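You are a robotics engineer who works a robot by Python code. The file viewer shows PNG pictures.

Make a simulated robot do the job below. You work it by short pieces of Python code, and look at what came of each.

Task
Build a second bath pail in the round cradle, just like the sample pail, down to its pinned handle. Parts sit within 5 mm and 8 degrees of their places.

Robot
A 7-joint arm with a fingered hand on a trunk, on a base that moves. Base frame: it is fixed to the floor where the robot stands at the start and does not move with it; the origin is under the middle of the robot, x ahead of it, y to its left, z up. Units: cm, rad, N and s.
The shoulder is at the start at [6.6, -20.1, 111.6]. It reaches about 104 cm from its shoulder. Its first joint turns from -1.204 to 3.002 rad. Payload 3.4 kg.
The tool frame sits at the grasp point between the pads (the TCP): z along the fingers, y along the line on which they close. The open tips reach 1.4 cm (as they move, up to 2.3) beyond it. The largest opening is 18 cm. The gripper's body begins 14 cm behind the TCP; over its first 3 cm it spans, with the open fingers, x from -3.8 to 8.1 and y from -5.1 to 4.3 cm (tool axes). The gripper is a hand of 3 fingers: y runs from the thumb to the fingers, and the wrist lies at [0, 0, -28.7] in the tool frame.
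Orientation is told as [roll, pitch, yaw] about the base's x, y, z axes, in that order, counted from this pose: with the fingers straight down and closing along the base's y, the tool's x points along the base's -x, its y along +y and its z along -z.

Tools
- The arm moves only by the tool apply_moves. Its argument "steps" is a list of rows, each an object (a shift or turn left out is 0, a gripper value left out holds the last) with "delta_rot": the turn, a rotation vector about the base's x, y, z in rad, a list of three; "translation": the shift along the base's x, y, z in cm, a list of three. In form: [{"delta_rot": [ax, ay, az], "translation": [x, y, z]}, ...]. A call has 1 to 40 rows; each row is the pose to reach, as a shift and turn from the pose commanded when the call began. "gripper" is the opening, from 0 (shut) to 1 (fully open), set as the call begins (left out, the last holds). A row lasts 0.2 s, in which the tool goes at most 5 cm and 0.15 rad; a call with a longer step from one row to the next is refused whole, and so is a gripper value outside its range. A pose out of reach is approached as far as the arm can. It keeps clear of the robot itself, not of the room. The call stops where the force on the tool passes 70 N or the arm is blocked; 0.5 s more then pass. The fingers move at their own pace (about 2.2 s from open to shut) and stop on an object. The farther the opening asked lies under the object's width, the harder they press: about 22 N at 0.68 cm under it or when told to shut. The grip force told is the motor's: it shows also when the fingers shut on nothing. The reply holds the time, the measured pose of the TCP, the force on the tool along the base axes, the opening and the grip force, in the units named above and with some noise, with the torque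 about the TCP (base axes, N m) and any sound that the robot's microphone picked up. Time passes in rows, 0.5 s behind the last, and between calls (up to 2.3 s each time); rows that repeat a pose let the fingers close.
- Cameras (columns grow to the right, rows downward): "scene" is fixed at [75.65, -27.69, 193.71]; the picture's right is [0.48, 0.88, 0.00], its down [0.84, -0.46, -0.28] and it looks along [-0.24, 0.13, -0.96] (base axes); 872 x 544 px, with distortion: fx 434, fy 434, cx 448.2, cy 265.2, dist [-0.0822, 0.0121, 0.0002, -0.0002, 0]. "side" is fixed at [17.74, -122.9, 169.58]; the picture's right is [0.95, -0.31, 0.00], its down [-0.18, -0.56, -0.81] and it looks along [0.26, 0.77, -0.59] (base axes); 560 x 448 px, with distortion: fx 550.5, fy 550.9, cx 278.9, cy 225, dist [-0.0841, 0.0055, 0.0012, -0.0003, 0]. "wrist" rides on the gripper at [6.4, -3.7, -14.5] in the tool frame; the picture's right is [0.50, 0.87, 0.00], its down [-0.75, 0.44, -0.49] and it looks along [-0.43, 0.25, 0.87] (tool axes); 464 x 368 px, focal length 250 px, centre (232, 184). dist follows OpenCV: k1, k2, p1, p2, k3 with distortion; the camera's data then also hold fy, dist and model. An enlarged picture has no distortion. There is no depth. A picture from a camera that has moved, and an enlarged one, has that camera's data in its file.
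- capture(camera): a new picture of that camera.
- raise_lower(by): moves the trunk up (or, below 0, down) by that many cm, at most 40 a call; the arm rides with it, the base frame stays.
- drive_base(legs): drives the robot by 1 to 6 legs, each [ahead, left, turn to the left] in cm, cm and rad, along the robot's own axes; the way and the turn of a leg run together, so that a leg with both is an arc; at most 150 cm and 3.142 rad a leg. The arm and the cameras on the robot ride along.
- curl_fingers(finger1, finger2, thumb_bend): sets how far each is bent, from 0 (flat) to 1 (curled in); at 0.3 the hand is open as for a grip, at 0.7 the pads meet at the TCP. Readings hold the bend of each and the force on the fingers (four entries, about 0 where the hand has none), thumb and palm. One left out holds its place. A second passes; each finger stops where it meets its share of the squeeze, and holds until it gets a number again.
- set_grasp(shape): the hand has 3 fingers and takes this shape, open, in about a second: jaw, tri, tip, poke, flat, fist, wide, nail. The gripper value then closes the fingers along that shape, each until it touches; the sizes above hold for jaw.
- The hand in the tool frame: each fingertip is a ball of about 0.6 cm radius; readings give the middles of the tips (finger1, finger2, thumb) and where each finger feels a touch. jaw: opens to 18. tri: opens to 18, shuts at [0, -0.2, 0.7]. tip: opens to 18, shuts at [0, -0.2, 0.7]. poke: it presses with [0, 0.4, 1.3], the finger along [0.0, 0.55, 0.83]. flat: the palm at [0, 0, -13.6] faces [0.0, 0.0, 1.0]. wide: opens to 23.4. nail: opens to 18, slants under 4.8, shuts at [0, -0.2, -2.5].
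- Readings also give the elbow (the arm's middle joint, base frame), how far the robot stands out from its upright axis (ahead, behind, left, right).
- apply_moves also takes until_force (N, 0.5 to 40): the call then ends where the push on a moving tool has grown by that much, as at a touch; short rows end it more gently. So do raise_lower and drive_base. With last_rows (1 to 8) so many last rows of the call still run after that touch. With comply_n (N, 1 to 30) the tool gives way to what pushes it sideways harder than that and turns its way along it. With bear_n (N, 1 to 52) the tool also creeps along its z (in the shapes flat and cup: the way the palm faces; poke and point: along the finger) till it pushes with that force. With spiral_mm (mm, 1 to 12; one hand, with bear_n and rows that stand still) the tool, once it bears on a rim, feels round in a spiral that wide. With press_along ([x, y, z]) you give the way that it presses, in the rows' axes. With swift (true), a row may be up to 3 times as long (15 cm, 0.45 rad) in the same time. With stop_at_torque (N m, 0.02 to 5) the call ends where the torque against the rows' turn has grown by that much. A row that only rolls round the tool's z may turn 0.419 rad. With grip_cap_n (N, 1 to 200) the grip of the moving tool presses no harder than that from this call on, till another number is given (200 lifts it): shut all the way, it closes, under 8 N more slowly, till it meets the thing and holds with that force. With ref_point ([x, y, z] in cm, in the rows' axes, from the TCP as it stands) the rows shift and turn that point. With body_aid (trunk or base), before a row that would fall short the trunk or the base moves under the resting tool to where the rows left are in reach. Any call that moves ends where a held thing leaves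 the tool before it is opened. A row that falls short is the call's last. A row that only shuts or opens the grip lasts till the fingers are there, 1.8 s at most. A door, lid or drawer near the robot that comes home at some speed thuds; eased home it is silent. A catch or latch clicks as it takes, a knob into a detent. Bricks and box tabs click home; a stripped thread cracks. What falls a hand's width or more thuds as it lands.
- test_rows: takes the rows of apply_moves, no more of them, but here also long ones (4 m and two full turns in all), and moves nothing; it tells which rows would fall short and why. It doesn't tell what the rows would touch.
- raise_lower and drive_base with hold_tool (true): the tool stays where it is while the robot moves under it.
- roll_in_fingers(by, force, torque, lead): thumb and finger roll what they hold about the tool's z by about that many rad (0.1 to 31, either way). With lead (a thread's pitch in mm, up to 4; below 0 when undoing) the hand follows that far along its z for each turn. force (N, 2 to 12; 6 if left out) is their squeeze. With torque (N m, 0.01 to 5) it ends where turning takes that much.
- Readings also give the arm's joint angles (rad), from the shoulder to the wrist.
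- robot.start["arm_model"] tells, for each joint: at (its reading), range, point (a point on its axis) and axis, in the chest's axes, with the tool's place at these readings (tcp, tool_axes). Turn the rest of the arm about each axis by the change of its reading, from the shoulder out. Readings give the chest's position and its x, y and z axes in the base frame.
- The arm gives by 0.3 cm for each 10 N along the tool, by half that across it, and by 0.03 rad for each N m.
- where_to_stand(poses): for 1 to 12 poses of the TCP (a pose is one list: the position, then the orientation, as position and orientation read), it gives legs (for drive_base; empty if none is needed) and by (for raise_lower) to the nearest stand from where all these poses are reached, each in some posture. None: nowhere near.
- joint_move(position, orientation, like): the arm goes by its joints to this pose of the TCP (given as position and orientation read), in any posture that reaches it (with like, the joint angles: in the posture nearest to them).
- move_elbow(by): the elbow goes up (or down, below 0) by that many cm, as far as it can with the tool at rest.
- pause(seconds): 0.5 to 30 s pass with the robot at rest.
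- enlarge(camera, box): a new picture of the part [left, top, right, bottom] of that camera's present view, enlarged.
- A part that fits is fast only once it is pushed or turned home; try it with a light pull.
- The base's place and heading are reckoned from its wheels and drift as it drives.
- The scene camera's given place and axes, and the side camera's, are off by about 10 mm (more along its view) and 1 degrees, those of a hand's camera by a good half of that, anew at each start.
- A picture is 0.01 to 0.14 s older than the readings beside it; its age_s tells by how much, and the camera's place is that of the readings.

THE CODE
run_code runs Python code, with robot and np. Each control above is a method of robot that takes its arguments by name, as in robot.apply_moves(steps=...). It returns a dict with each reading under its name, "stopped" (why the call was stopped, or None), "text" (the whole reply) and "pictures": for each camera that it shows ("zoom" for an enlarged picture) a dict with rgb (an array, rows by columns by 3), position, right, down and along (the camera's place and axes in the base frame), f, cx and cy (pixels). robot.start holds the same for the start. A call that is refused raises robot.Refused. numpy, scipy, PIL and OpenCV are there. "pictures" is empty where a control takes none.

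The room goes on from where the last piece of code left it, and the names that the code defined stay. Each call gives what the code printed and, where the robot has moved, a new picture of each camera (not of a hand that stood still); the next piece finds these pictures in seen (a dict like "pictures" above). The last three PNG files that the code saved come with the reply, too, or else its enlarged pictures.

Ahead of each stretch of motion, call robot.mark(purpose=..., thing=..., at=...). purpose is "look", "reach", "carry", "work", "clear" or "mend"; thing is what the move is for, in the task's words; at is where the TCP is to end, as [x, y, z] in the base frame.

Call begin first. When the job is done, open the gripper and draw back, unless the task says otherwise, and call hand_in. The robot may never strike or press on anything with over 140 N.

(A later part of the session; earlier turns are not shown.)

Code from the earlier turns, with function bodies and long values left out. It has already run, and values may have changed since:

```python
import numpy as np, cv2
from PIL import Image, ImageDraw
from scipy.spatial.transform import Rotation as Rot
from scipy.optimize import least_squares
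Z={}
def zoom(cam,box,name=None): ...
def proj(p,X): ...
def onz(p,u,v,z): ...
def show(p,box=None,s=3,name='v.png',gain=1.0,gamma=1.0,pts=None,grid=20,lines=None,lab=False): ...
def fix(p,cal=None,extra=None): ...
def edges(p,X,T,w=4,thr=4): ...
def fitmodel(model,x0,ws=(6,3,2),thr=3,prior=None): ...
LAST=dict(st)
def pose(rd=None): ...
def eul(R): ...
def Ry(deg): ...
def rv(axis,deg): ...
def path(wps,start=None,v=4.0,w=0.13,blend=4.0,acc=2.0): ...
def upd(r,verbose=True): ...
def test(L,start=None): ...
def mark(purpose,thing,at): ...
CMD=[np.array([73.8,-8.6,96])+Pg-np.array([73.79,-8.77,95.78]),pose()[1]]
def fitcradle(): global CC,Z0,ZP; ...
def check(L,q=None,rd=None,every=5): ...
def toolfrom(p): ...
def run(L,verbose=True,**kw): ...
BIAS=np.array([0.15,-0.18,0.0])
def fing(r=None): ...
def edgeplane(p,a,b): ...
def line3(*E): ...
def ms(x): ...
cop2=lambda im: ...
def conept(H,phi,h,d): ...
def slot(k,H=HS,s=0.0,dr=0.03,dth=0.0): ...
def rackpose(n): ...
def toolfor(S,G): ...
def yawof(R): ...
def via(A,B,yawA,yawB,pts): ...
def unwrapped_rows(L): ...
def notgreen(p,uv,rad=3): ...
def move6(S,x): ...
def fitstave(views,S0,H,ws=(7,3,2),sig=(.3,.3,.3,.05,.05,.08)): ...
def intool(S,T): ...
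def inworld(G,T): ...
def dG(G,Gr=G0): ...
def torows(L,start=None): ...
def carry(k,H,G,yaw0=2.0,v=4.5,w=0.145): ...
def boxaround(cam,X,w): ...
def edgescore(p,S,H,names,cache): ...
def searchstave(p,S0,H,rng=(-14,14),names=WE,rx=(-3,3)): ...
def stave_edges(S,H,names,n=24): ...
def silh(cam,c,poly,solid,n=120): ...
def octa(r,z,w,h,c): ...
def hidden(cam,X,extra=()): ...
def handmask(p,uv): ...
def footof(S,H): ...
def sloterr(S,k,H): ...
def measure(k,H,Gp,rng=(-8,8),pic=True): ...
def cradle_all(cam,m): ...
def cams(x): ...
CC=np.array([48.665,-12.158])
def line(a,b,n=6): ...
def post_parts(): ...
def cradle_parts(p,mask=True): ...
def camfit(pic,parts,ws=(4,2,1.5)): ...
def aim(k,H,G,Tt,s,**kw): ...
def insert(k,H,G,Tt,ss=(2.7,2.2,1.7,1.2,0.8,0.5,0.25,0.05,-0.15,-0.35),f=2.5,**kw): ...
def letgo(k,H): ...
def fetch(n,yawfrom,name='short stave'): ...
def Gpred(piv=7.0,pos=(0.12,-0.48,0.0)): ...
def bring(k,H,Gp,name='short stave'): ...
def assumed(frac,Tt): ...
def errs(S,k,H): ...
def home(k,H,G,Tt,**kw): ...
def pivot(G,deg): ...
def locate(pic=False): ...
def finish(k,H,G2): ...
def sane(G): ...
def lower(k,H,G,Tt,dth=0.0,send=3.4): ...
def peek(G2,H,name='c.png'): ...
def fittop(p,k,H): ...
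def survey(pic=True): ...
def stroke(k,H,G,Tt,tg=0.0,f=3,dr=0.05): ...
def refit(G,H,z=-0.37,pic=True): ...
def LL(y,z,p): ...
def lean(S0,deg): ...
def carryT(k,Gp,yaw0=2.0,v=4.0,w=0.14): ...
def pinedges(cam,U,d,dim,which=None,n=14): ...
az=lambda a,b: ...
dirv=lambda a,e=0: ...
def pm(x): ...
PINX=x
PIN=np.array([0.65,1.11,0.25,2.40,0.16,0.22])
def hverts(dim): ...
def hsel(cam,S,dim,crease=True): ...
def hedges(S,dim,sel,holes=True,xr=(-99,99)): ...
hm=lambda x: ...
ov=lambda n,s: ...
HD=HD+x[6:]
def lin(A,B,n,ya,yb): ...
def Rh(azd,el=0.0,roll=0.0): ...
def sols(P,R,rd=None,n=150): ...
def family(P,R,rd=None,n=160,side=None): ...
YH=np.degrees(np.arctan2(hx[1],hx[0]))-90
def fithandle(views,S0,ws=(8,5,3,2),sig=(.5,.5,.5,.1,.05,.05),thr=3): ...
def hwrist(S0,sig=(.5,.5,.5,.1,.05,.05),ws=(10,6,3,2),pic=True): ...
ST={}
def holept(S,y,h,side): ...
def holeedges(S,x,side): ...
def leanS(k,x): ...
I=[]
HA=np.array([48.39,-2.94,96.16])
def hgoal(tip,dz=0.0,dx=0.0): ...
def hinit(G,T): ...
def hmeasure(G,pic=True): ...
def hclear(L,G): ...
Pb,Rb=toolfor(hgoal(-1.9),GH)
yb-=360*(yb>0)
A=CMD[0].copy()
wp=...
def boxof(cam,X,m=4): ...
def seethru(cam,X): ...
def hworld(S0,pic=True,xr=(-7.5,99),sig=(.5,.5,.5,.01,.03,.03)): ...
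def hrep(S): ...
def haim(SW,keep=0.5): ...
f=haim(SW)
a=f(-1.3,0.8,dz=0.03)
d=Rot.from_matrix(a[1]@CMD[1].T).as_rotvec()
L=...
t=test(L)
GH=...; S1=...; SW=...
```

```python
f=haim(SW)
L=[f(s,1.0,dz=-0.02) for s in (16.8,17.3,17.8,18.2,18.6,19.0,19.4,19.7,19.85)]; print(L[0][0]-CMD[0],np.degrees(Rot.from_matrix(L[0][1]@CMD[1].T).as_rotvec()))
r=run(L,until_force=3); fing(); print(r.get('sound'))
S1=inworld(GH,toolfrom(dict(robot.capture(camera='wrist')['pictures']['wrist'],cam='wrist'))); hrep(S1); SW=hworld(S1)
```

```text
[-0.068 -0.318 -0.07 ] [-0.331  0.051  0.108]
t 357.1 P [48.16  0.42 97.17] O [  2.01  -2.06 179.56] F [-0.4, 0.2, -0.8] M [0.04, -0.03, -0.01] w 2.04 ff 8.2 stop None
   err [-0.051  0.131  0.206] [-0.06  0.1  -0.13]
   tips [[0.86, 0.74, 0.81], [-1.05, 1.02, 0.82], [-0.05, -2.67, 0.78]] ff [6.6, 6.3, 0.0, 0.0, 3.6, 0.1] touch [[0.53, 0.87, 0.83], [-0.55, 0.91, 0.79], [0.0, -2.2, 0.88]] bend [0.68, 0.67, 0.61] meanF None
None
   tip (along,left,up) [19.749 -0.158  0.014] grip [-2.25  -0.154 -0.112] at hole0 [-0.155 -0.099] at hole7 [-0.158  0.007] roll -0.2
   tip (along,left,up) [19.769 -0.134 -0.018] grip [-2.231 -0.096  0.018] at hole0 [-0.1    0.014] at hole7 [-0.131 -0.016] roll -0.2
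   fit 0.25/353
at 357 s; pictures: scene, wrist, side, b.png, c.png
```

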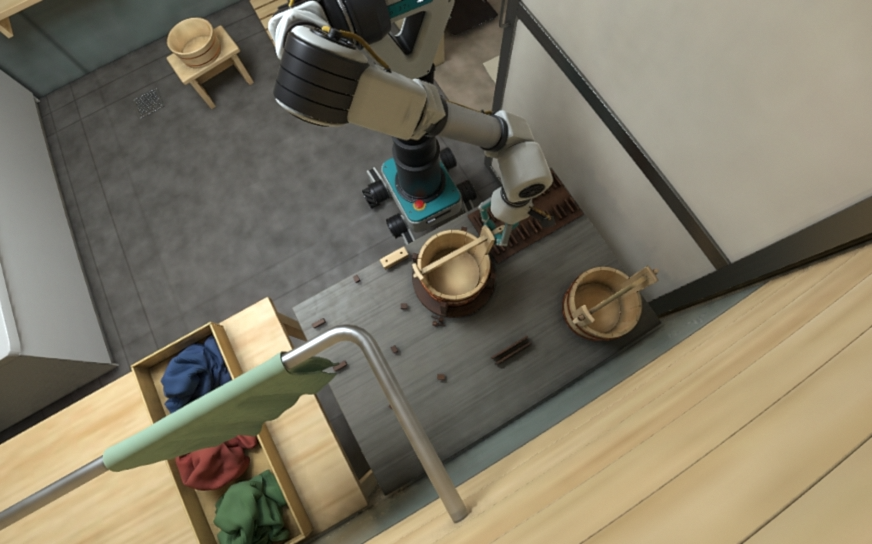

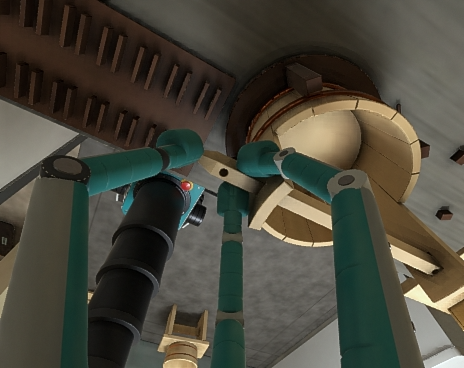

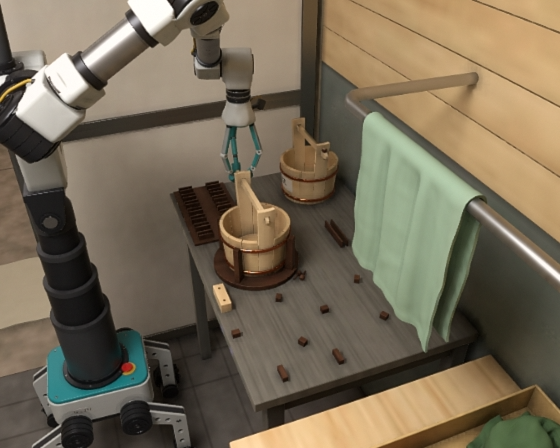

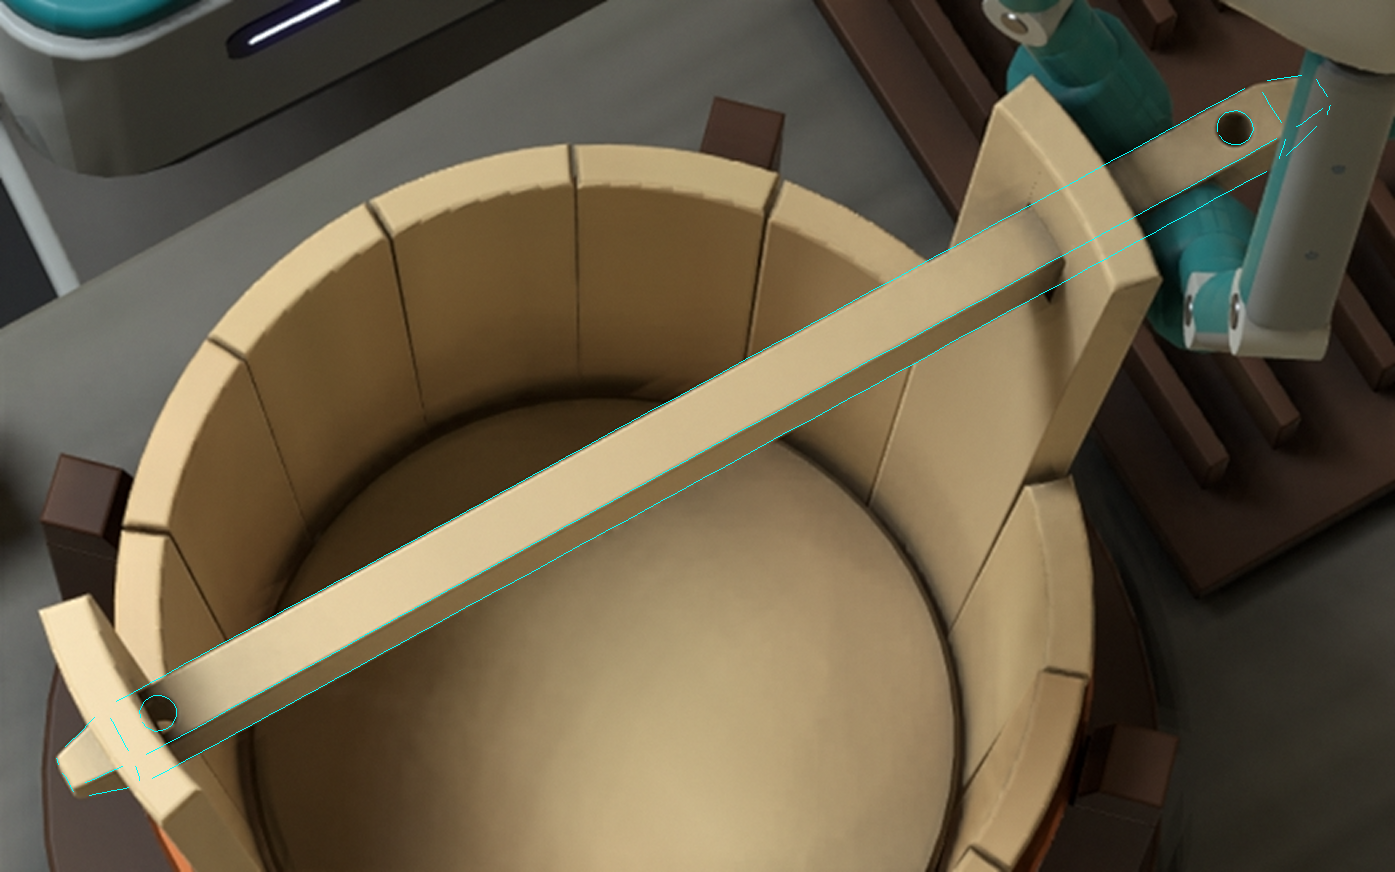

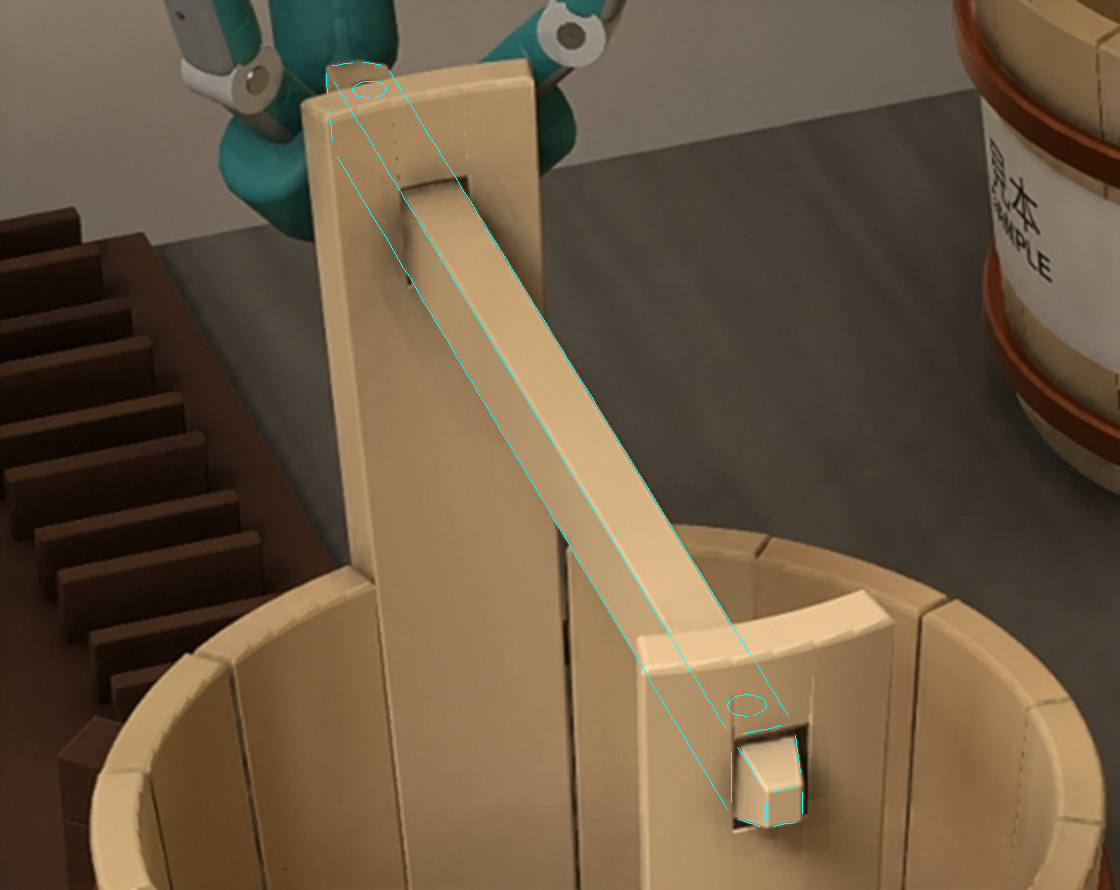

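```python
U1=PINX[0:3].copy(); D1=dirv(PINX[3]); U2=PINX[5:8].copy(); D2=dirv(PINX[8]); U1[2]=U2[2]=76.645
def pinframe(U,d): return U,np.c_[d,np.cross([0,0,1.],d),[0,0,1.]]
out1=np.cross([0,0,1.],D1); out1*=np.sign(out1[:2]@(U1[:2]-CC))
Pp=U1+0.645*D1+1.27*out1; Pp[2]=77.5; YP=np.degrees(PINX[3])+180; print(Pp,YP,out1)
def fingers(T,Rt=3.1):
    "points and radii along the three fingers"
    out=[]
    for t,R in zip((30,150,-90),np.ones(3)*Rt):
        e=np.array([np.cos(np.radians(t)),np.sin(np.radians(t)),0]); K=[(R,0.72,0.55),(R+1.0,-0.3,1.0),(R+2.2,-2.0,0.75),(R*0.62+5.0,-6.0,0.85),(3.6,-13.5,0.85)]
        for a,b in zip(K[:-1],K[1:]):
            for f in np.linspace(0,1,5)[:-1]: r_,z_,w_=np.array(a)+f*(np.array(b)-a); out.append(np.r_[T[0]+T[1]@(r_*e+[0,0,z_]),w_])
    out.append(np.r_[T[0]+T[1]@[6.6,-3.8,-15.5],2.4]); out+=[np.r_[T[0]+T[1]@[0,0,-z],4.8] for z in (17,21)]
    return np.array(out)
def sdbox(X,c,R,h): q=abs((X-c)@R)-h; return np.linalg.norm(np.maximum(q,0),axis=1)+np.minimum(q.max(1),0)
def obst(X):
    rel=X[:,:2]-CC; r=np.linalg.norm(rel,axis=1); z=X[:,2]; cyl=lambda dr,dz:np.hypot(np.maximum(dr,0),np.maximum(dz,0))+np.minimum(np.maximum(dr,dz),0); o={}
    o['plate']=cyl(r-11.39,z-77.38); o['pail']=cyl(r-(8.4+0.0875*(np.clip(z,77,89)-Z0)),z-89.35)
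    o['post']=np.min([sdbox(X,np.r_[CC+10.1*dirv(np.radians(a))[:2],82.5],rv([0,0,1],a),np.array([.78,.7,5.1])) for a in (46.8,136.8,-43.2,-133.2)],0)
    o['tall']=np.min([sdbox(X,ST[k][0]+ST[k][1]@[-0.1,0,-5],ST[k][1],np.array([.55,2.15,5])) for k in (0,7)],0)
    o['handle']=sdbox(X,SW[0],SW[1],np.array([12.5,.55,.82])); return o
def fclear(L,Rt=3.1,lim=2.5):
    m={}
    for i,T in enumerate(L):
        F=fingers(T,Rt)
        for k,d in obst(F[:,:3]).items():
            d=d-F[:,3]; j=d.argmin()
            if d[j]<m.get(k,(99,))[0]: m[k]=(round(float(d[j]),2),i,int(j))
    print({k:v for k,v in m.items() if v[0]<lim})
A=CMD[0].copy(); ya=np.degrees(eul(CMD[1])[2])-360; Rg=Ry(YP)
L0=[(A,CMD[1]),(A+[0,0.1,0.15],CMD[1]),(A+[0,0.4,1.2],CMD[1]),(A+[0,0.6,3.0],CMD[1])]; fclear(L0)
wp=via(CMD[1],Rg,ya,YP,[(A+[0.5,0.6,5.0],0.03),([55,-3,102.5],0.2),([60,-10,101],0.42),([63,-18,96],0.66),([62.5,-24,90],0.9),(Pp+3.5*out1+[0,0,8],1.0)])+[(Pp+1.2*out1+[0,0,4.2],Rg,2.5),(Pp+[0,0,2.0],Rg,1.2)]
L=path(wp,start=L0[-1],v=4.0,w=0.148,blend=3,acc=1.5); print(len(L)); fclear(L); fclear([(Pp+[0,0,s],Rg) for s in (2,1,0.5,0)]); check(L0+L,every=8)
```

```text
[ 57.608 -22.471  77.5  ] 41.85193024875986 [ 0.667 -0.745  0.   ]
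{'tall': (0.38, 0, 2), 'handle': (0.34, 0, 32)}
32
{'plate': (1.15, 31, 16), 'pail': (1.57, 31, 30), 'post': (0.87, 31, 19), 'tall': (1.36, 0, 16)}
{'plate': (-0.2, 3, 20), 'pail': (1.57, 0, 30), 'post': (0.87, 3, 19), 'tall': (1.75, 3, 50)}
0 [48.4  0.1 97. ] [ 2.24  0.15 -2.31  1.97  2.12 -0.88  2.92] elb [ 35. -24. 148.] wr [ 49.   1. 126.] 0.000
8 [ 53.   -1.8 102.3] [ 2.16  0.31 -2.12  1.86  2.03 -1.16  2.31] elb [ 35. -29. 145.] wr [ 53.  -1. 131.] 0.000
16 [ 60.4 -10.9 100.4] [ 2.    0.5  -2.06  1.74  1.86 -1.25  0.94] elb [ 36. -36. 139.] wr [ 60. -10. 129.] 0.000
24 [ 62.8 -20.3  93.7] [ 1.84  0.66 -2.04  1.66  1.74 -1.23 -0.41] elb [ 34. -42. 133.] wr [ 62. -20. 122.] 0.000
32 [ 58.8 -23.7  82.6] [ 1.68  0.74 -2.11  1.73  1.56 -1.09 -1.32] elb [ 33. -44. 128.] wr [ 59. -24. 111.] 0.000
35 [ 57.6 -22.5  79.5] [ 1.63  0.72 -2.13  1.74  1.5  -1.04 -1.27] elb [ 33. -44. 126.] wr [ 58. -22. 108.] 0.000
{'fore-rail': 5.0, 'fore-tallA': 5.9, 'hand-pail': -0.8, 'hand-tallA': 1.4}
at 357 s; pictures: none, as the robot has not moved
```

```python
t=test(L0+L); print(t)
if t.startswith('every'):
    mark('clear','handle',L0[-1][0]); r=run(L0,gripper=4.75/23.4); fing()
    if not r['stopped'] and np.linalg.norm(r['wrist_force'])<2.5:
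        mark('reach','pin',Pp); r=run(L); fing(); print(r['elbow'],r['joint angles'])
        SW=hworld(SW,pic=False)
        zoom('wrist',[175,115,285,203],'wq'); p=fix('wq')
        show(p,s=2,name='a.png',grid=0,gain=1.6,lines=[proj(p,X) for U,d in ((U1,D1),(U2,D2)) for X,_ in pinedges(p['position'],U,d,PIN)])
```

```text
every row is in reach
fingertips at the last pose, as now bent (base frame): [[56.2, -22.2, 78.8], [57.5, -20.8, 78.8], [59.3, -24.2, 78.8]]
t 359.3 P [ 48.32   0.97 100.04] O [  2.01  -2.06 179.51] F [-0.4, -0.3, 0.2] M [0.02, -0.01, -0.01] w 4.74 ff 0.0 stop None
   err [0.109 0.081 0.076] [-0.06  0.1  -0.19]
   tips [[2.63, 1.53, 0.75], [-2.63, 1.49, 0.76], [-0.01, -3.03, 0.75]] ff [0.0, 0.0, 0.1, 0.0, 0.1, 0.1] touch None bend [0.59, 0.59, 0.6] meanF None
t 366.3 P [ 57.46 -22.25  79.5 ] O [ 0.29 -0.06 41.77] F [0.6, 0.0, 0.6] M [0.0, 0.0, 0.0] w 4.74 ff 0.1 stop None
   err [0.002 0.041 0.   ] [ 0.25  0.15 -0.08]
   tips [[2.63, 1.53, 0.75], [-2.63, 1.49, 0.76], [-0.01, -3.03, 0.75]] ff [0.0, 0.1, 0.0, 0.1, 0.0, 0.0] touch None bend [0.59, 0.59, 0.6] meanF None
[33.25, -43.05, 127.07] [1.641, 0.716, -2.147, 1.754, 1.503, -1.03, -1.251]
   tip (along,left,up) [19.831 -0.059 -0.112] grip [-2.169 -0.045 -0.157] at hole0 [-0.046 -0.152] at hole7 [-0.059 -0.115] roll 1.0
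   fit 0.24/261
at 366 s; pictures: scene, wrist, side, a.png
```

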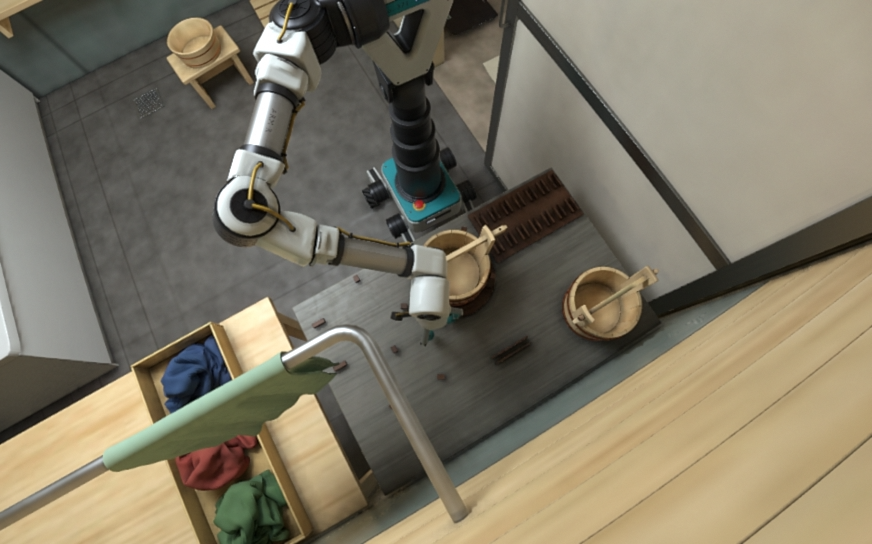

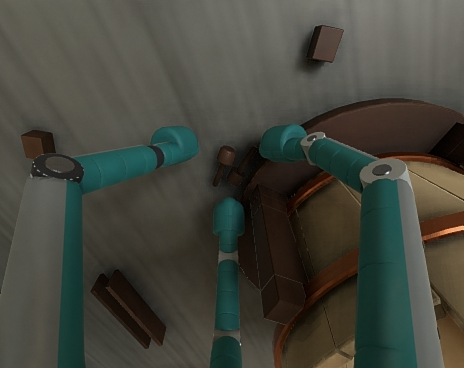

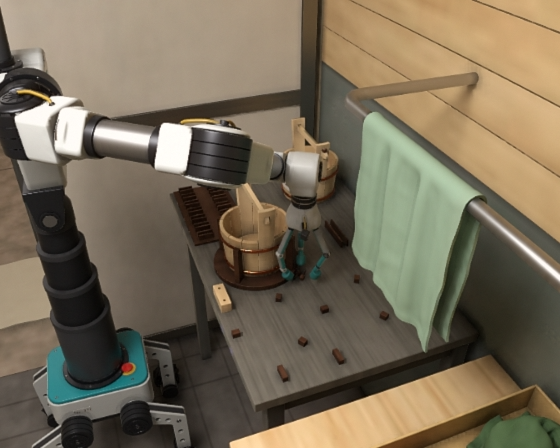

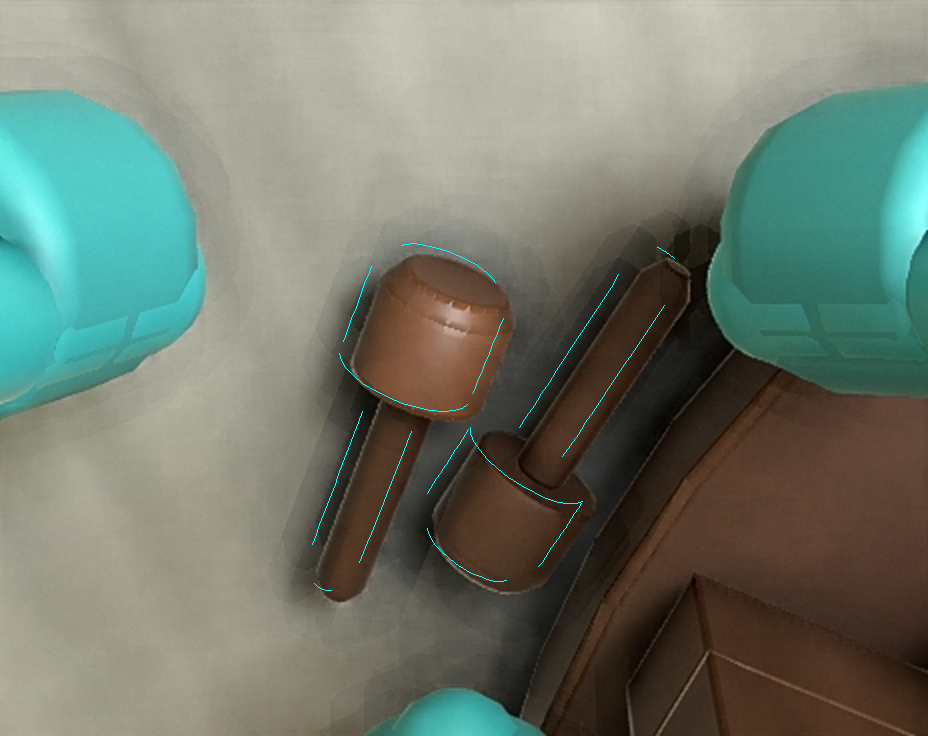

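```python
def pinparts(cam,pins,which=('h+','h-','s+','s-','top','tip')): return [e for U,d in pins for e in pinedges(cam,U,d,PIN,which)]
def locpins(pins,ws=(10,6,3,2),dz=None):
    "true tool pose from pins of known place"
    p=fix('wq'); parts=pinparts(p['position'],pins)
    x,e,n=fitmodel(lambda x:[('wq',X+np.r_[x,-(dz or 0)],T) for X,T in parts],[0,0],ws=ws,thr=2,prior=[2,2]); T=toolfrom(Z['wq']); sh=np.r_[x,-(dz or 0)]
    show(p,s=2,name='a.png',grid=0,gain=1.6,lines=[proj(p,X+sh) for X,_ in parts])
    Tt=(T[0]-sh,T[1]); print('true-cmd',Tt[0]-CMD[0],'fit %.2f/%d'%(e,n)); return Tt
Tt=locpins([(U1,D1),(U2,D2)])
T3=locate(pic=True); dz=T3[0][2]-toolfrom(Z['wq'])[0][2]; print('dz',dz)
Tt=locpins([(U1,D1),(U2,D2)],dz=dz)
for nm,X in (('top',U1-1.11*D1),('tip',U1+2.4*D1)): print(nm,Tt[1].T@(X-Tt[0]))
```

```text
true-cmd [-0.027 -0.083  0.254] fit 0.48/149
   true-cmd [-0.016 -0.026  0.133] [ 0.17  0.15 -0.07] cam 0.08/60
dz -0.12075676499694055
true-cmd [-0.009 -0.027  0.133] fit 0.27/146
top [-1.776  1.27   2.996]
tip [1.734 1.262 2.995]
at 366 s; pictures: c.png, a.png
```

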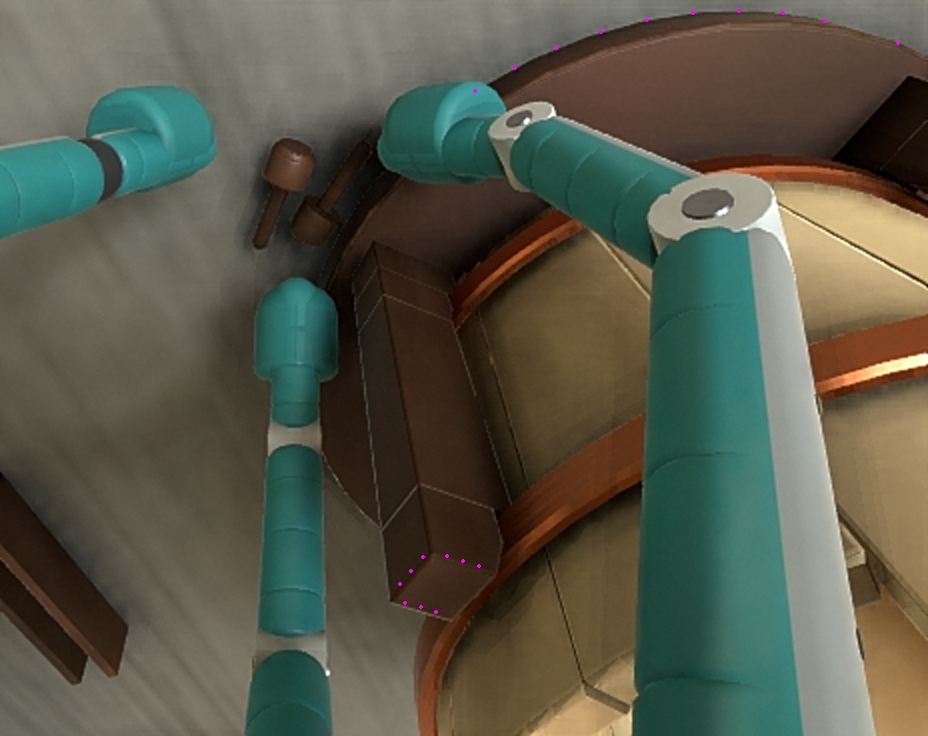

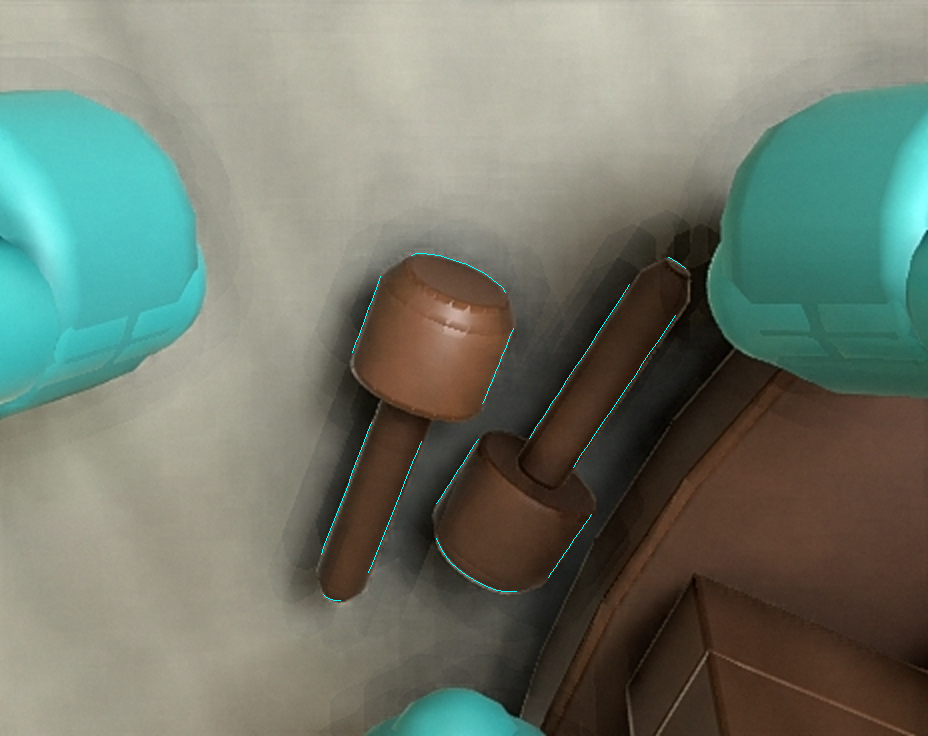

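```python
A=CMD[0].copy(); L=[(A+[0,0,-s]+0.04*out1*min(s,1),CMD[1]) for s in (0.4,0.9,1.35,1.7,1.95,2.1,2.17)]
r=run(L,until_force=2,grip_cap_n=6); fing()
zoom('wrist',[175,115,285,203],'wq'); T3=locate(); dz=T3[0][2]-toolfrom(Z['wq'])[0][2]; Tt=locpins([(U1,D1),(U2,D2)],dz=dz)
for nm,X in (('top',U1-1.11*D1),('tip',U1+2.4*D1)): print(nm,Tt[1].T@(X-Tt[0]))
zoom('side',[277,252,327,292],'tmp'); show(fix('tmp'),s=2,name='b.png',grid=0,gain=1.5,pts=proj(fix('tmp'),np.array(LAST['fingertips'])@Tt[1].T+Tt[0]))
```

```text
t 368.4 P [ 57.43 -22.2   77.4 ] O [ 0.29 -0.06 41.77] F [-0.6, 0.6, 1.1] M [-0.03, 0.0, -0.01] w 4.73 ff 0.0 stop stopped in row 7: the force on the tool changed by as much as was asked; the commanded pose now lies on the row's line, as far along as the tool got
   err [-0.055  0.121  0.   ] [ 0.25  0.15 -0.08]
   tips [[2.63, 1.53, 0.75], [-2.63, 1.49, 0.76], [-0.02, -3.0, 0.72]] ff [0.5, 0.0, 0.1, 0.0, 0.9, 0.1] touch [[2.8, 1.32, 1.47], None, [0.04, -3.16, 1.34]] bend [0.59, 0.59, 0.6] meanF None
   true-cmd [-0.042  0.059  0.118] [ 0.15  0.16 -0.06] cam 0.21/60
true-cmd [-0.041  0.062  0.118] fit 0.25/152
top [-1.742  1.236  0.879]
tip [1.768 1.228 0.881]
at 368 s; pictures: scene, wrist, side, a.png, b.png
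```

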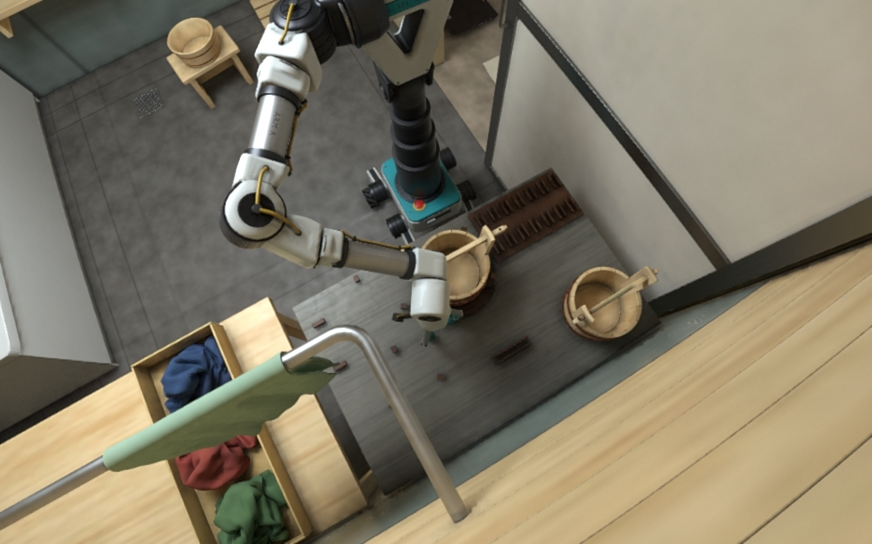

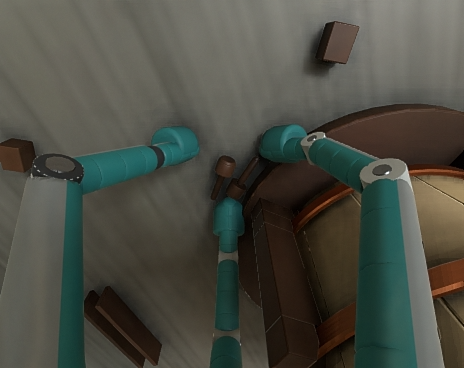

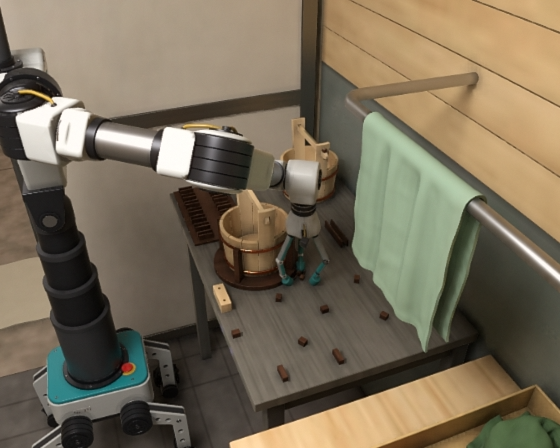

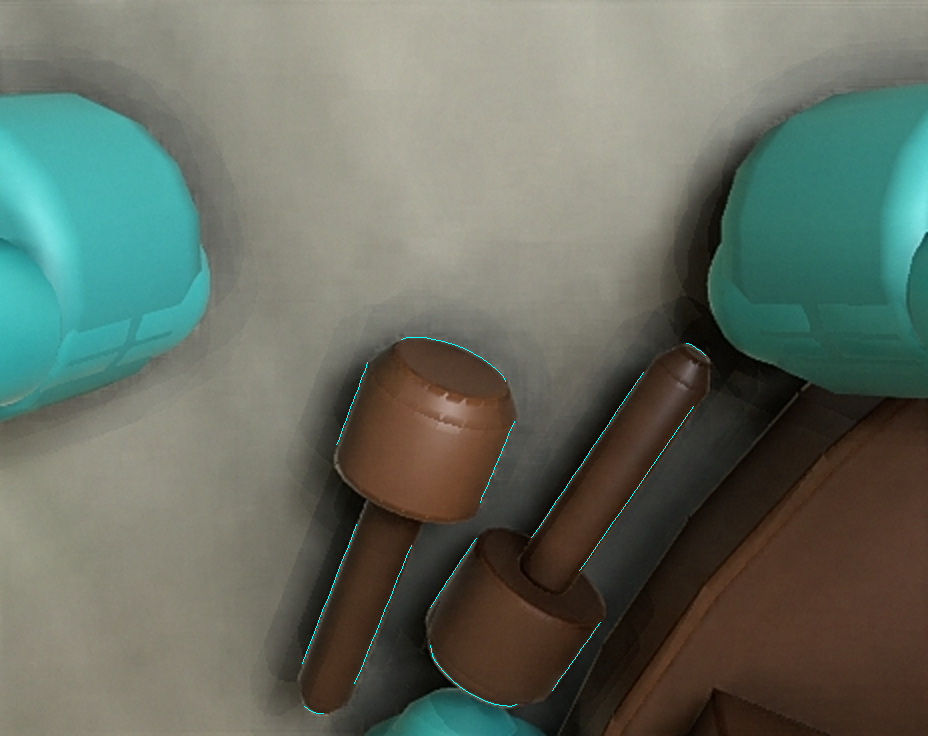

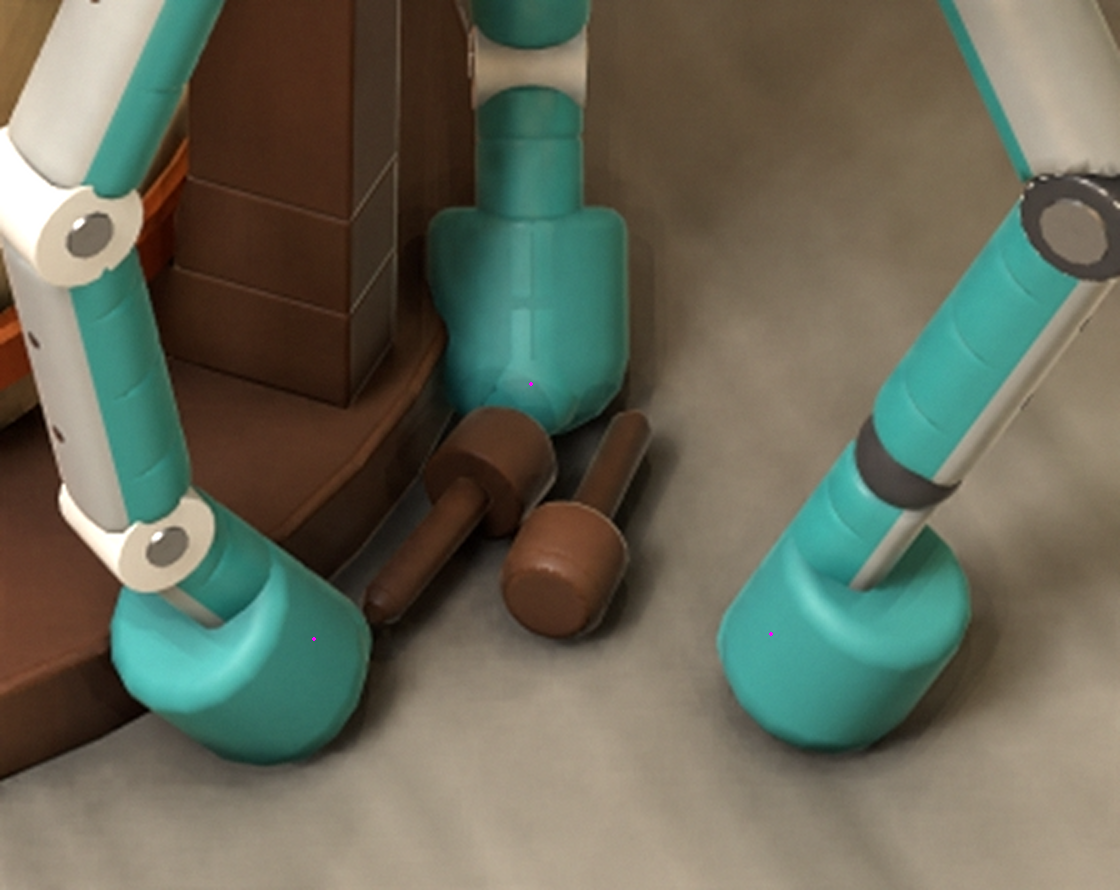

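```python
r=upd(robot.curl_fingers(finger1=0.632,finger2=0.632),False); fing()
def pinfit(views,U,d,which=('h+','h-','s+','s-','top','tip','rim'),ws=(9,6,3,2),sig=(1,1,1,.3,.3),thr=2):
    e1=np.cross([0.01,0.02,1.],d); e1/=np.linalg.norm(e1); e2=np.cross(d,e1); x=np.zeros(5); mk=lambda x:(U+x[:3],(d+x[3]*e1+x[4]*e2)/np.linalg.norm(d+x[3]*e1+x[4]*e2))
    for w in ws:
        E=[]
        for p in views:
            ee=[]
            for X,T in pinedges(p['position'],*mk(x),PIN,which):
                q,nn,ok=edges(p,X,T,w,thr); ee.append((q,nn,ok&notgreen(p,q,2)))
            E.append(ee)
        def res(x): return np.concatenate([((proj(p,X)-q)*nn).sum(1)[ok] for p,ee in zip(views,E) for (X,T),(q,nn,ok) in zip(pinedges(p['position'],*mk(x),PIN,which),ee)])
        def full(x): e=res(x); return np.r_[np.sign(e)*0.7*np.sqrt(np.log1p((e/.7)**2)),x/np.array(sig)]
        S=least_squares(full,x,x_scale=[.1]*3+[.03]*2); x=S.x
    e=res(x); return (*mk(x),np.median(abs(e)),len(e))
zoom('wrist',[175,115,285,203],'wq'); p=fix('wq'); T=toolfrom(Z['wq']); sh=T[0]-Tt[0]
show(p,s=2,name='a.png',grid=0,gain=1.6,lines=[proj(p,X) for X,_ in pinparts(p['position'],[(U1+sh,D1),(U2+sh,D2)])])
zoom('side',[277,252,327,292],'tmp'); show(fix('tmp'),s=2,name='b.png',grid=0,gain=1.5)
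```

```text
tips [[1.47, 0.95, 0.73], [-1.47, 1.15, 0.65], [-0.02, -3.0, 0.72]] ff [0.1, 0.1, 0.0, 0.0, 1.0, 0.0] touch [None, None, [0.06, -3.2, 1.35]] bend [0.64, 0.64, 0.6] meanF [-0.24, 0.48, 1.87]
at 370 s; pictures: scene, wrist, side, a.png, b.png
```

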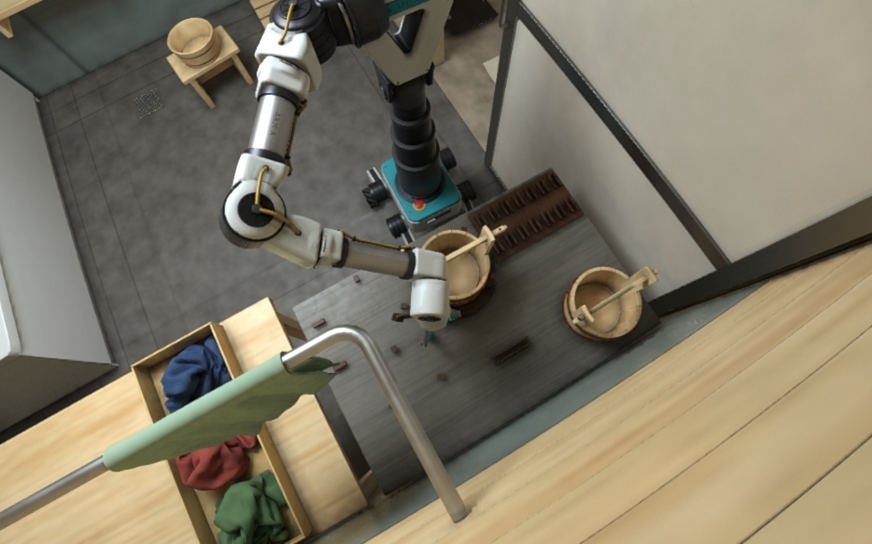

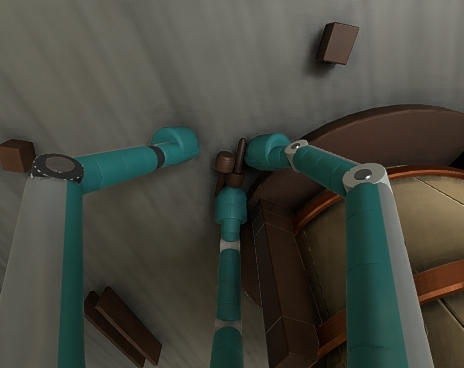

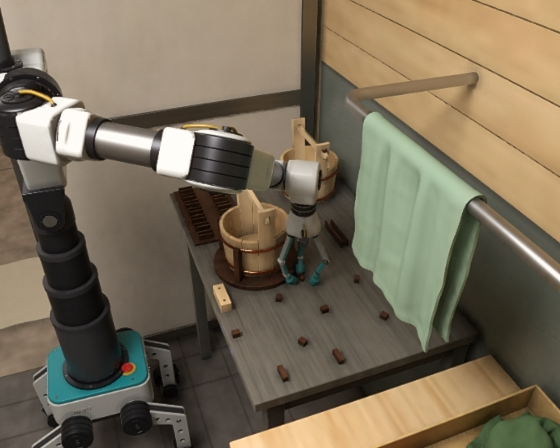

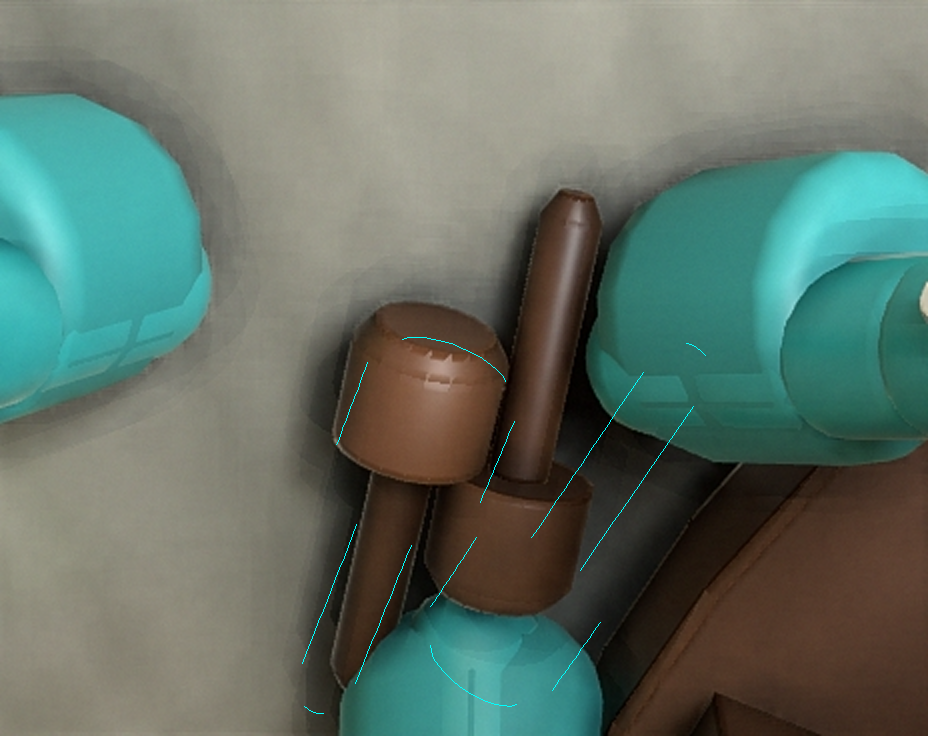

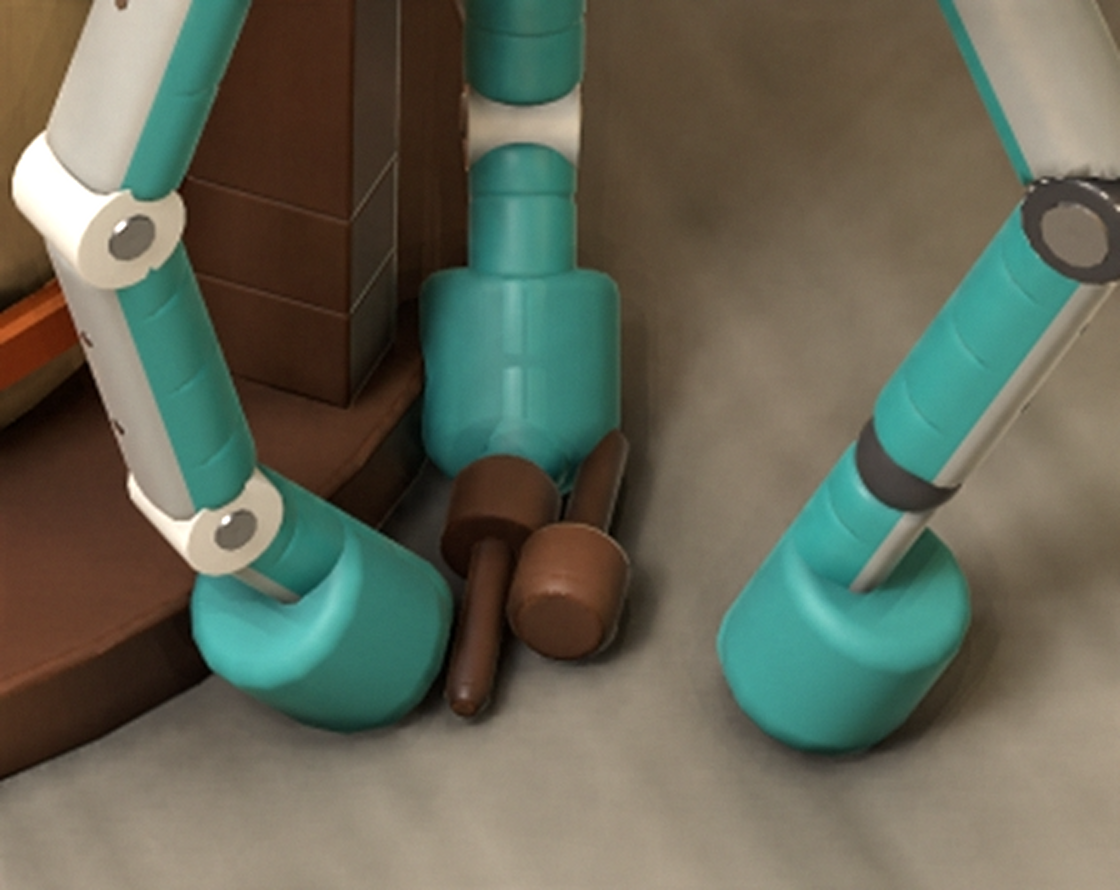

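```python
zoom('side',[283,260,323,292],'pb'); pb=fix('pb'); pq=fix('wq'); pq=dict(pq,position=pq['position']-sh)
def guess(p,top,tip):
    a,b=onz(p,*top,76.645),onz(p,*tip,76.645); d=(b-a)/np.linalg.norm(b-a); return b-2.4*d,d
g1=guess(pq,(505/2,570/2),(574/2,195/2)); g2=guess(pq,(428/2,328/2),(352/2,675/2))
res=[]
for g in (g1,g2):
    U,d,e,n=pinfit([pq,pb],*g,which=('h+','h-','s+','s-','tip'),sig=(1,1,.03,.3,.01),ws=(7,4,2)); res.append((U,d)); print(U,np.degrees(np.arctan2(d[1],d[0])),e,n,'tool',Tt[1].T@(U-Tt[0]),Tt[1].T@d,'r head',np.linalg.norm((U-.55*d)[:2]-CC))
(U1,D1),(U2,D2)=res
I=[show(p,s=s,name=None,grid=0,gain=1.6,lines=[proj(p,X) for X,_ in pinparts(p['position'],res,None)]) for p,s in ((pq,2),(pb,1.6))]; Image.fromarray(np.hstack([np.array(i)[:716] for i in I])).save('a.png')
```

```text
[ 57.136 -22.158  76.64 ] -118.52323743776127 0.6131823296598363 94 tool [0.154 0.51  0.881] [ 0.941 -0.338  0.001] r head 12.916966269115365
[ 57.99  -22.554  76.602] 59.24302560366085 0.37284611245406696 89 tool [-0.22  -0.355  0.915] [-0.954  0.301  0.003] r head 14.139714027865995
Traceback (most recent call last):
  File "code130", line 9, in <module>
    I=[show(p,s=s,name=None,grid=0,gain=1.6,lines=[proj(p,X) for X,_ in pinparts(p['position'],res,None)]) for p,s in ((pq,2),(pb,1.6))]; Image.fromarray(np.hstack([np.array(i)[:716] for i in I])).save('a.png')
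                                                                                                                                                          ~~~~~~~~~^^^^^^^^^^^^^^^^^^^^^^^^^^^^^^^^
ValueError: all the input array dimensions except for the concatenation axis must match exactly, but along dimension 0, the array at index 0 has size 716 and the array at index 1 has size 712
at 370 s; pictures: 489_zoom.png
```

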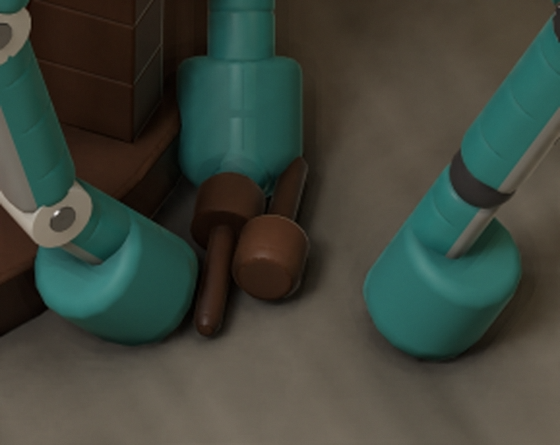

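```python
mark('mend','pin',CMD[0])
r=upd(robot.curl_fingers(finger1=0.68,finger2=0.68),False); fing()
zoom('wrist',[175,115,285,203],'wq'); p=fix('wq'); show(p,s=2,name='a.png',grid=50,gain=1.6)
zoom('side',[283,260,323,292],'pb'); show(fix('pb'),s=1.8,name='b.png',grid=50,gain=1.5)
```

```text
tips [[1.17, 0.75, 0.77], [-0.8, 0.5, 0.69], [-0.01, -3.02, 0.83]] ff [2.4, 0.1, 0.0, 0.1, 0.1, 0.0] touch [[1.18, 0.52, 1.58], None, None] bend [0.67, 0.68, 0.6] meanF [-0.73, 0.06, 2.56]
at 371 s; pictures: scene, wrist, side, a.png, b.png
```

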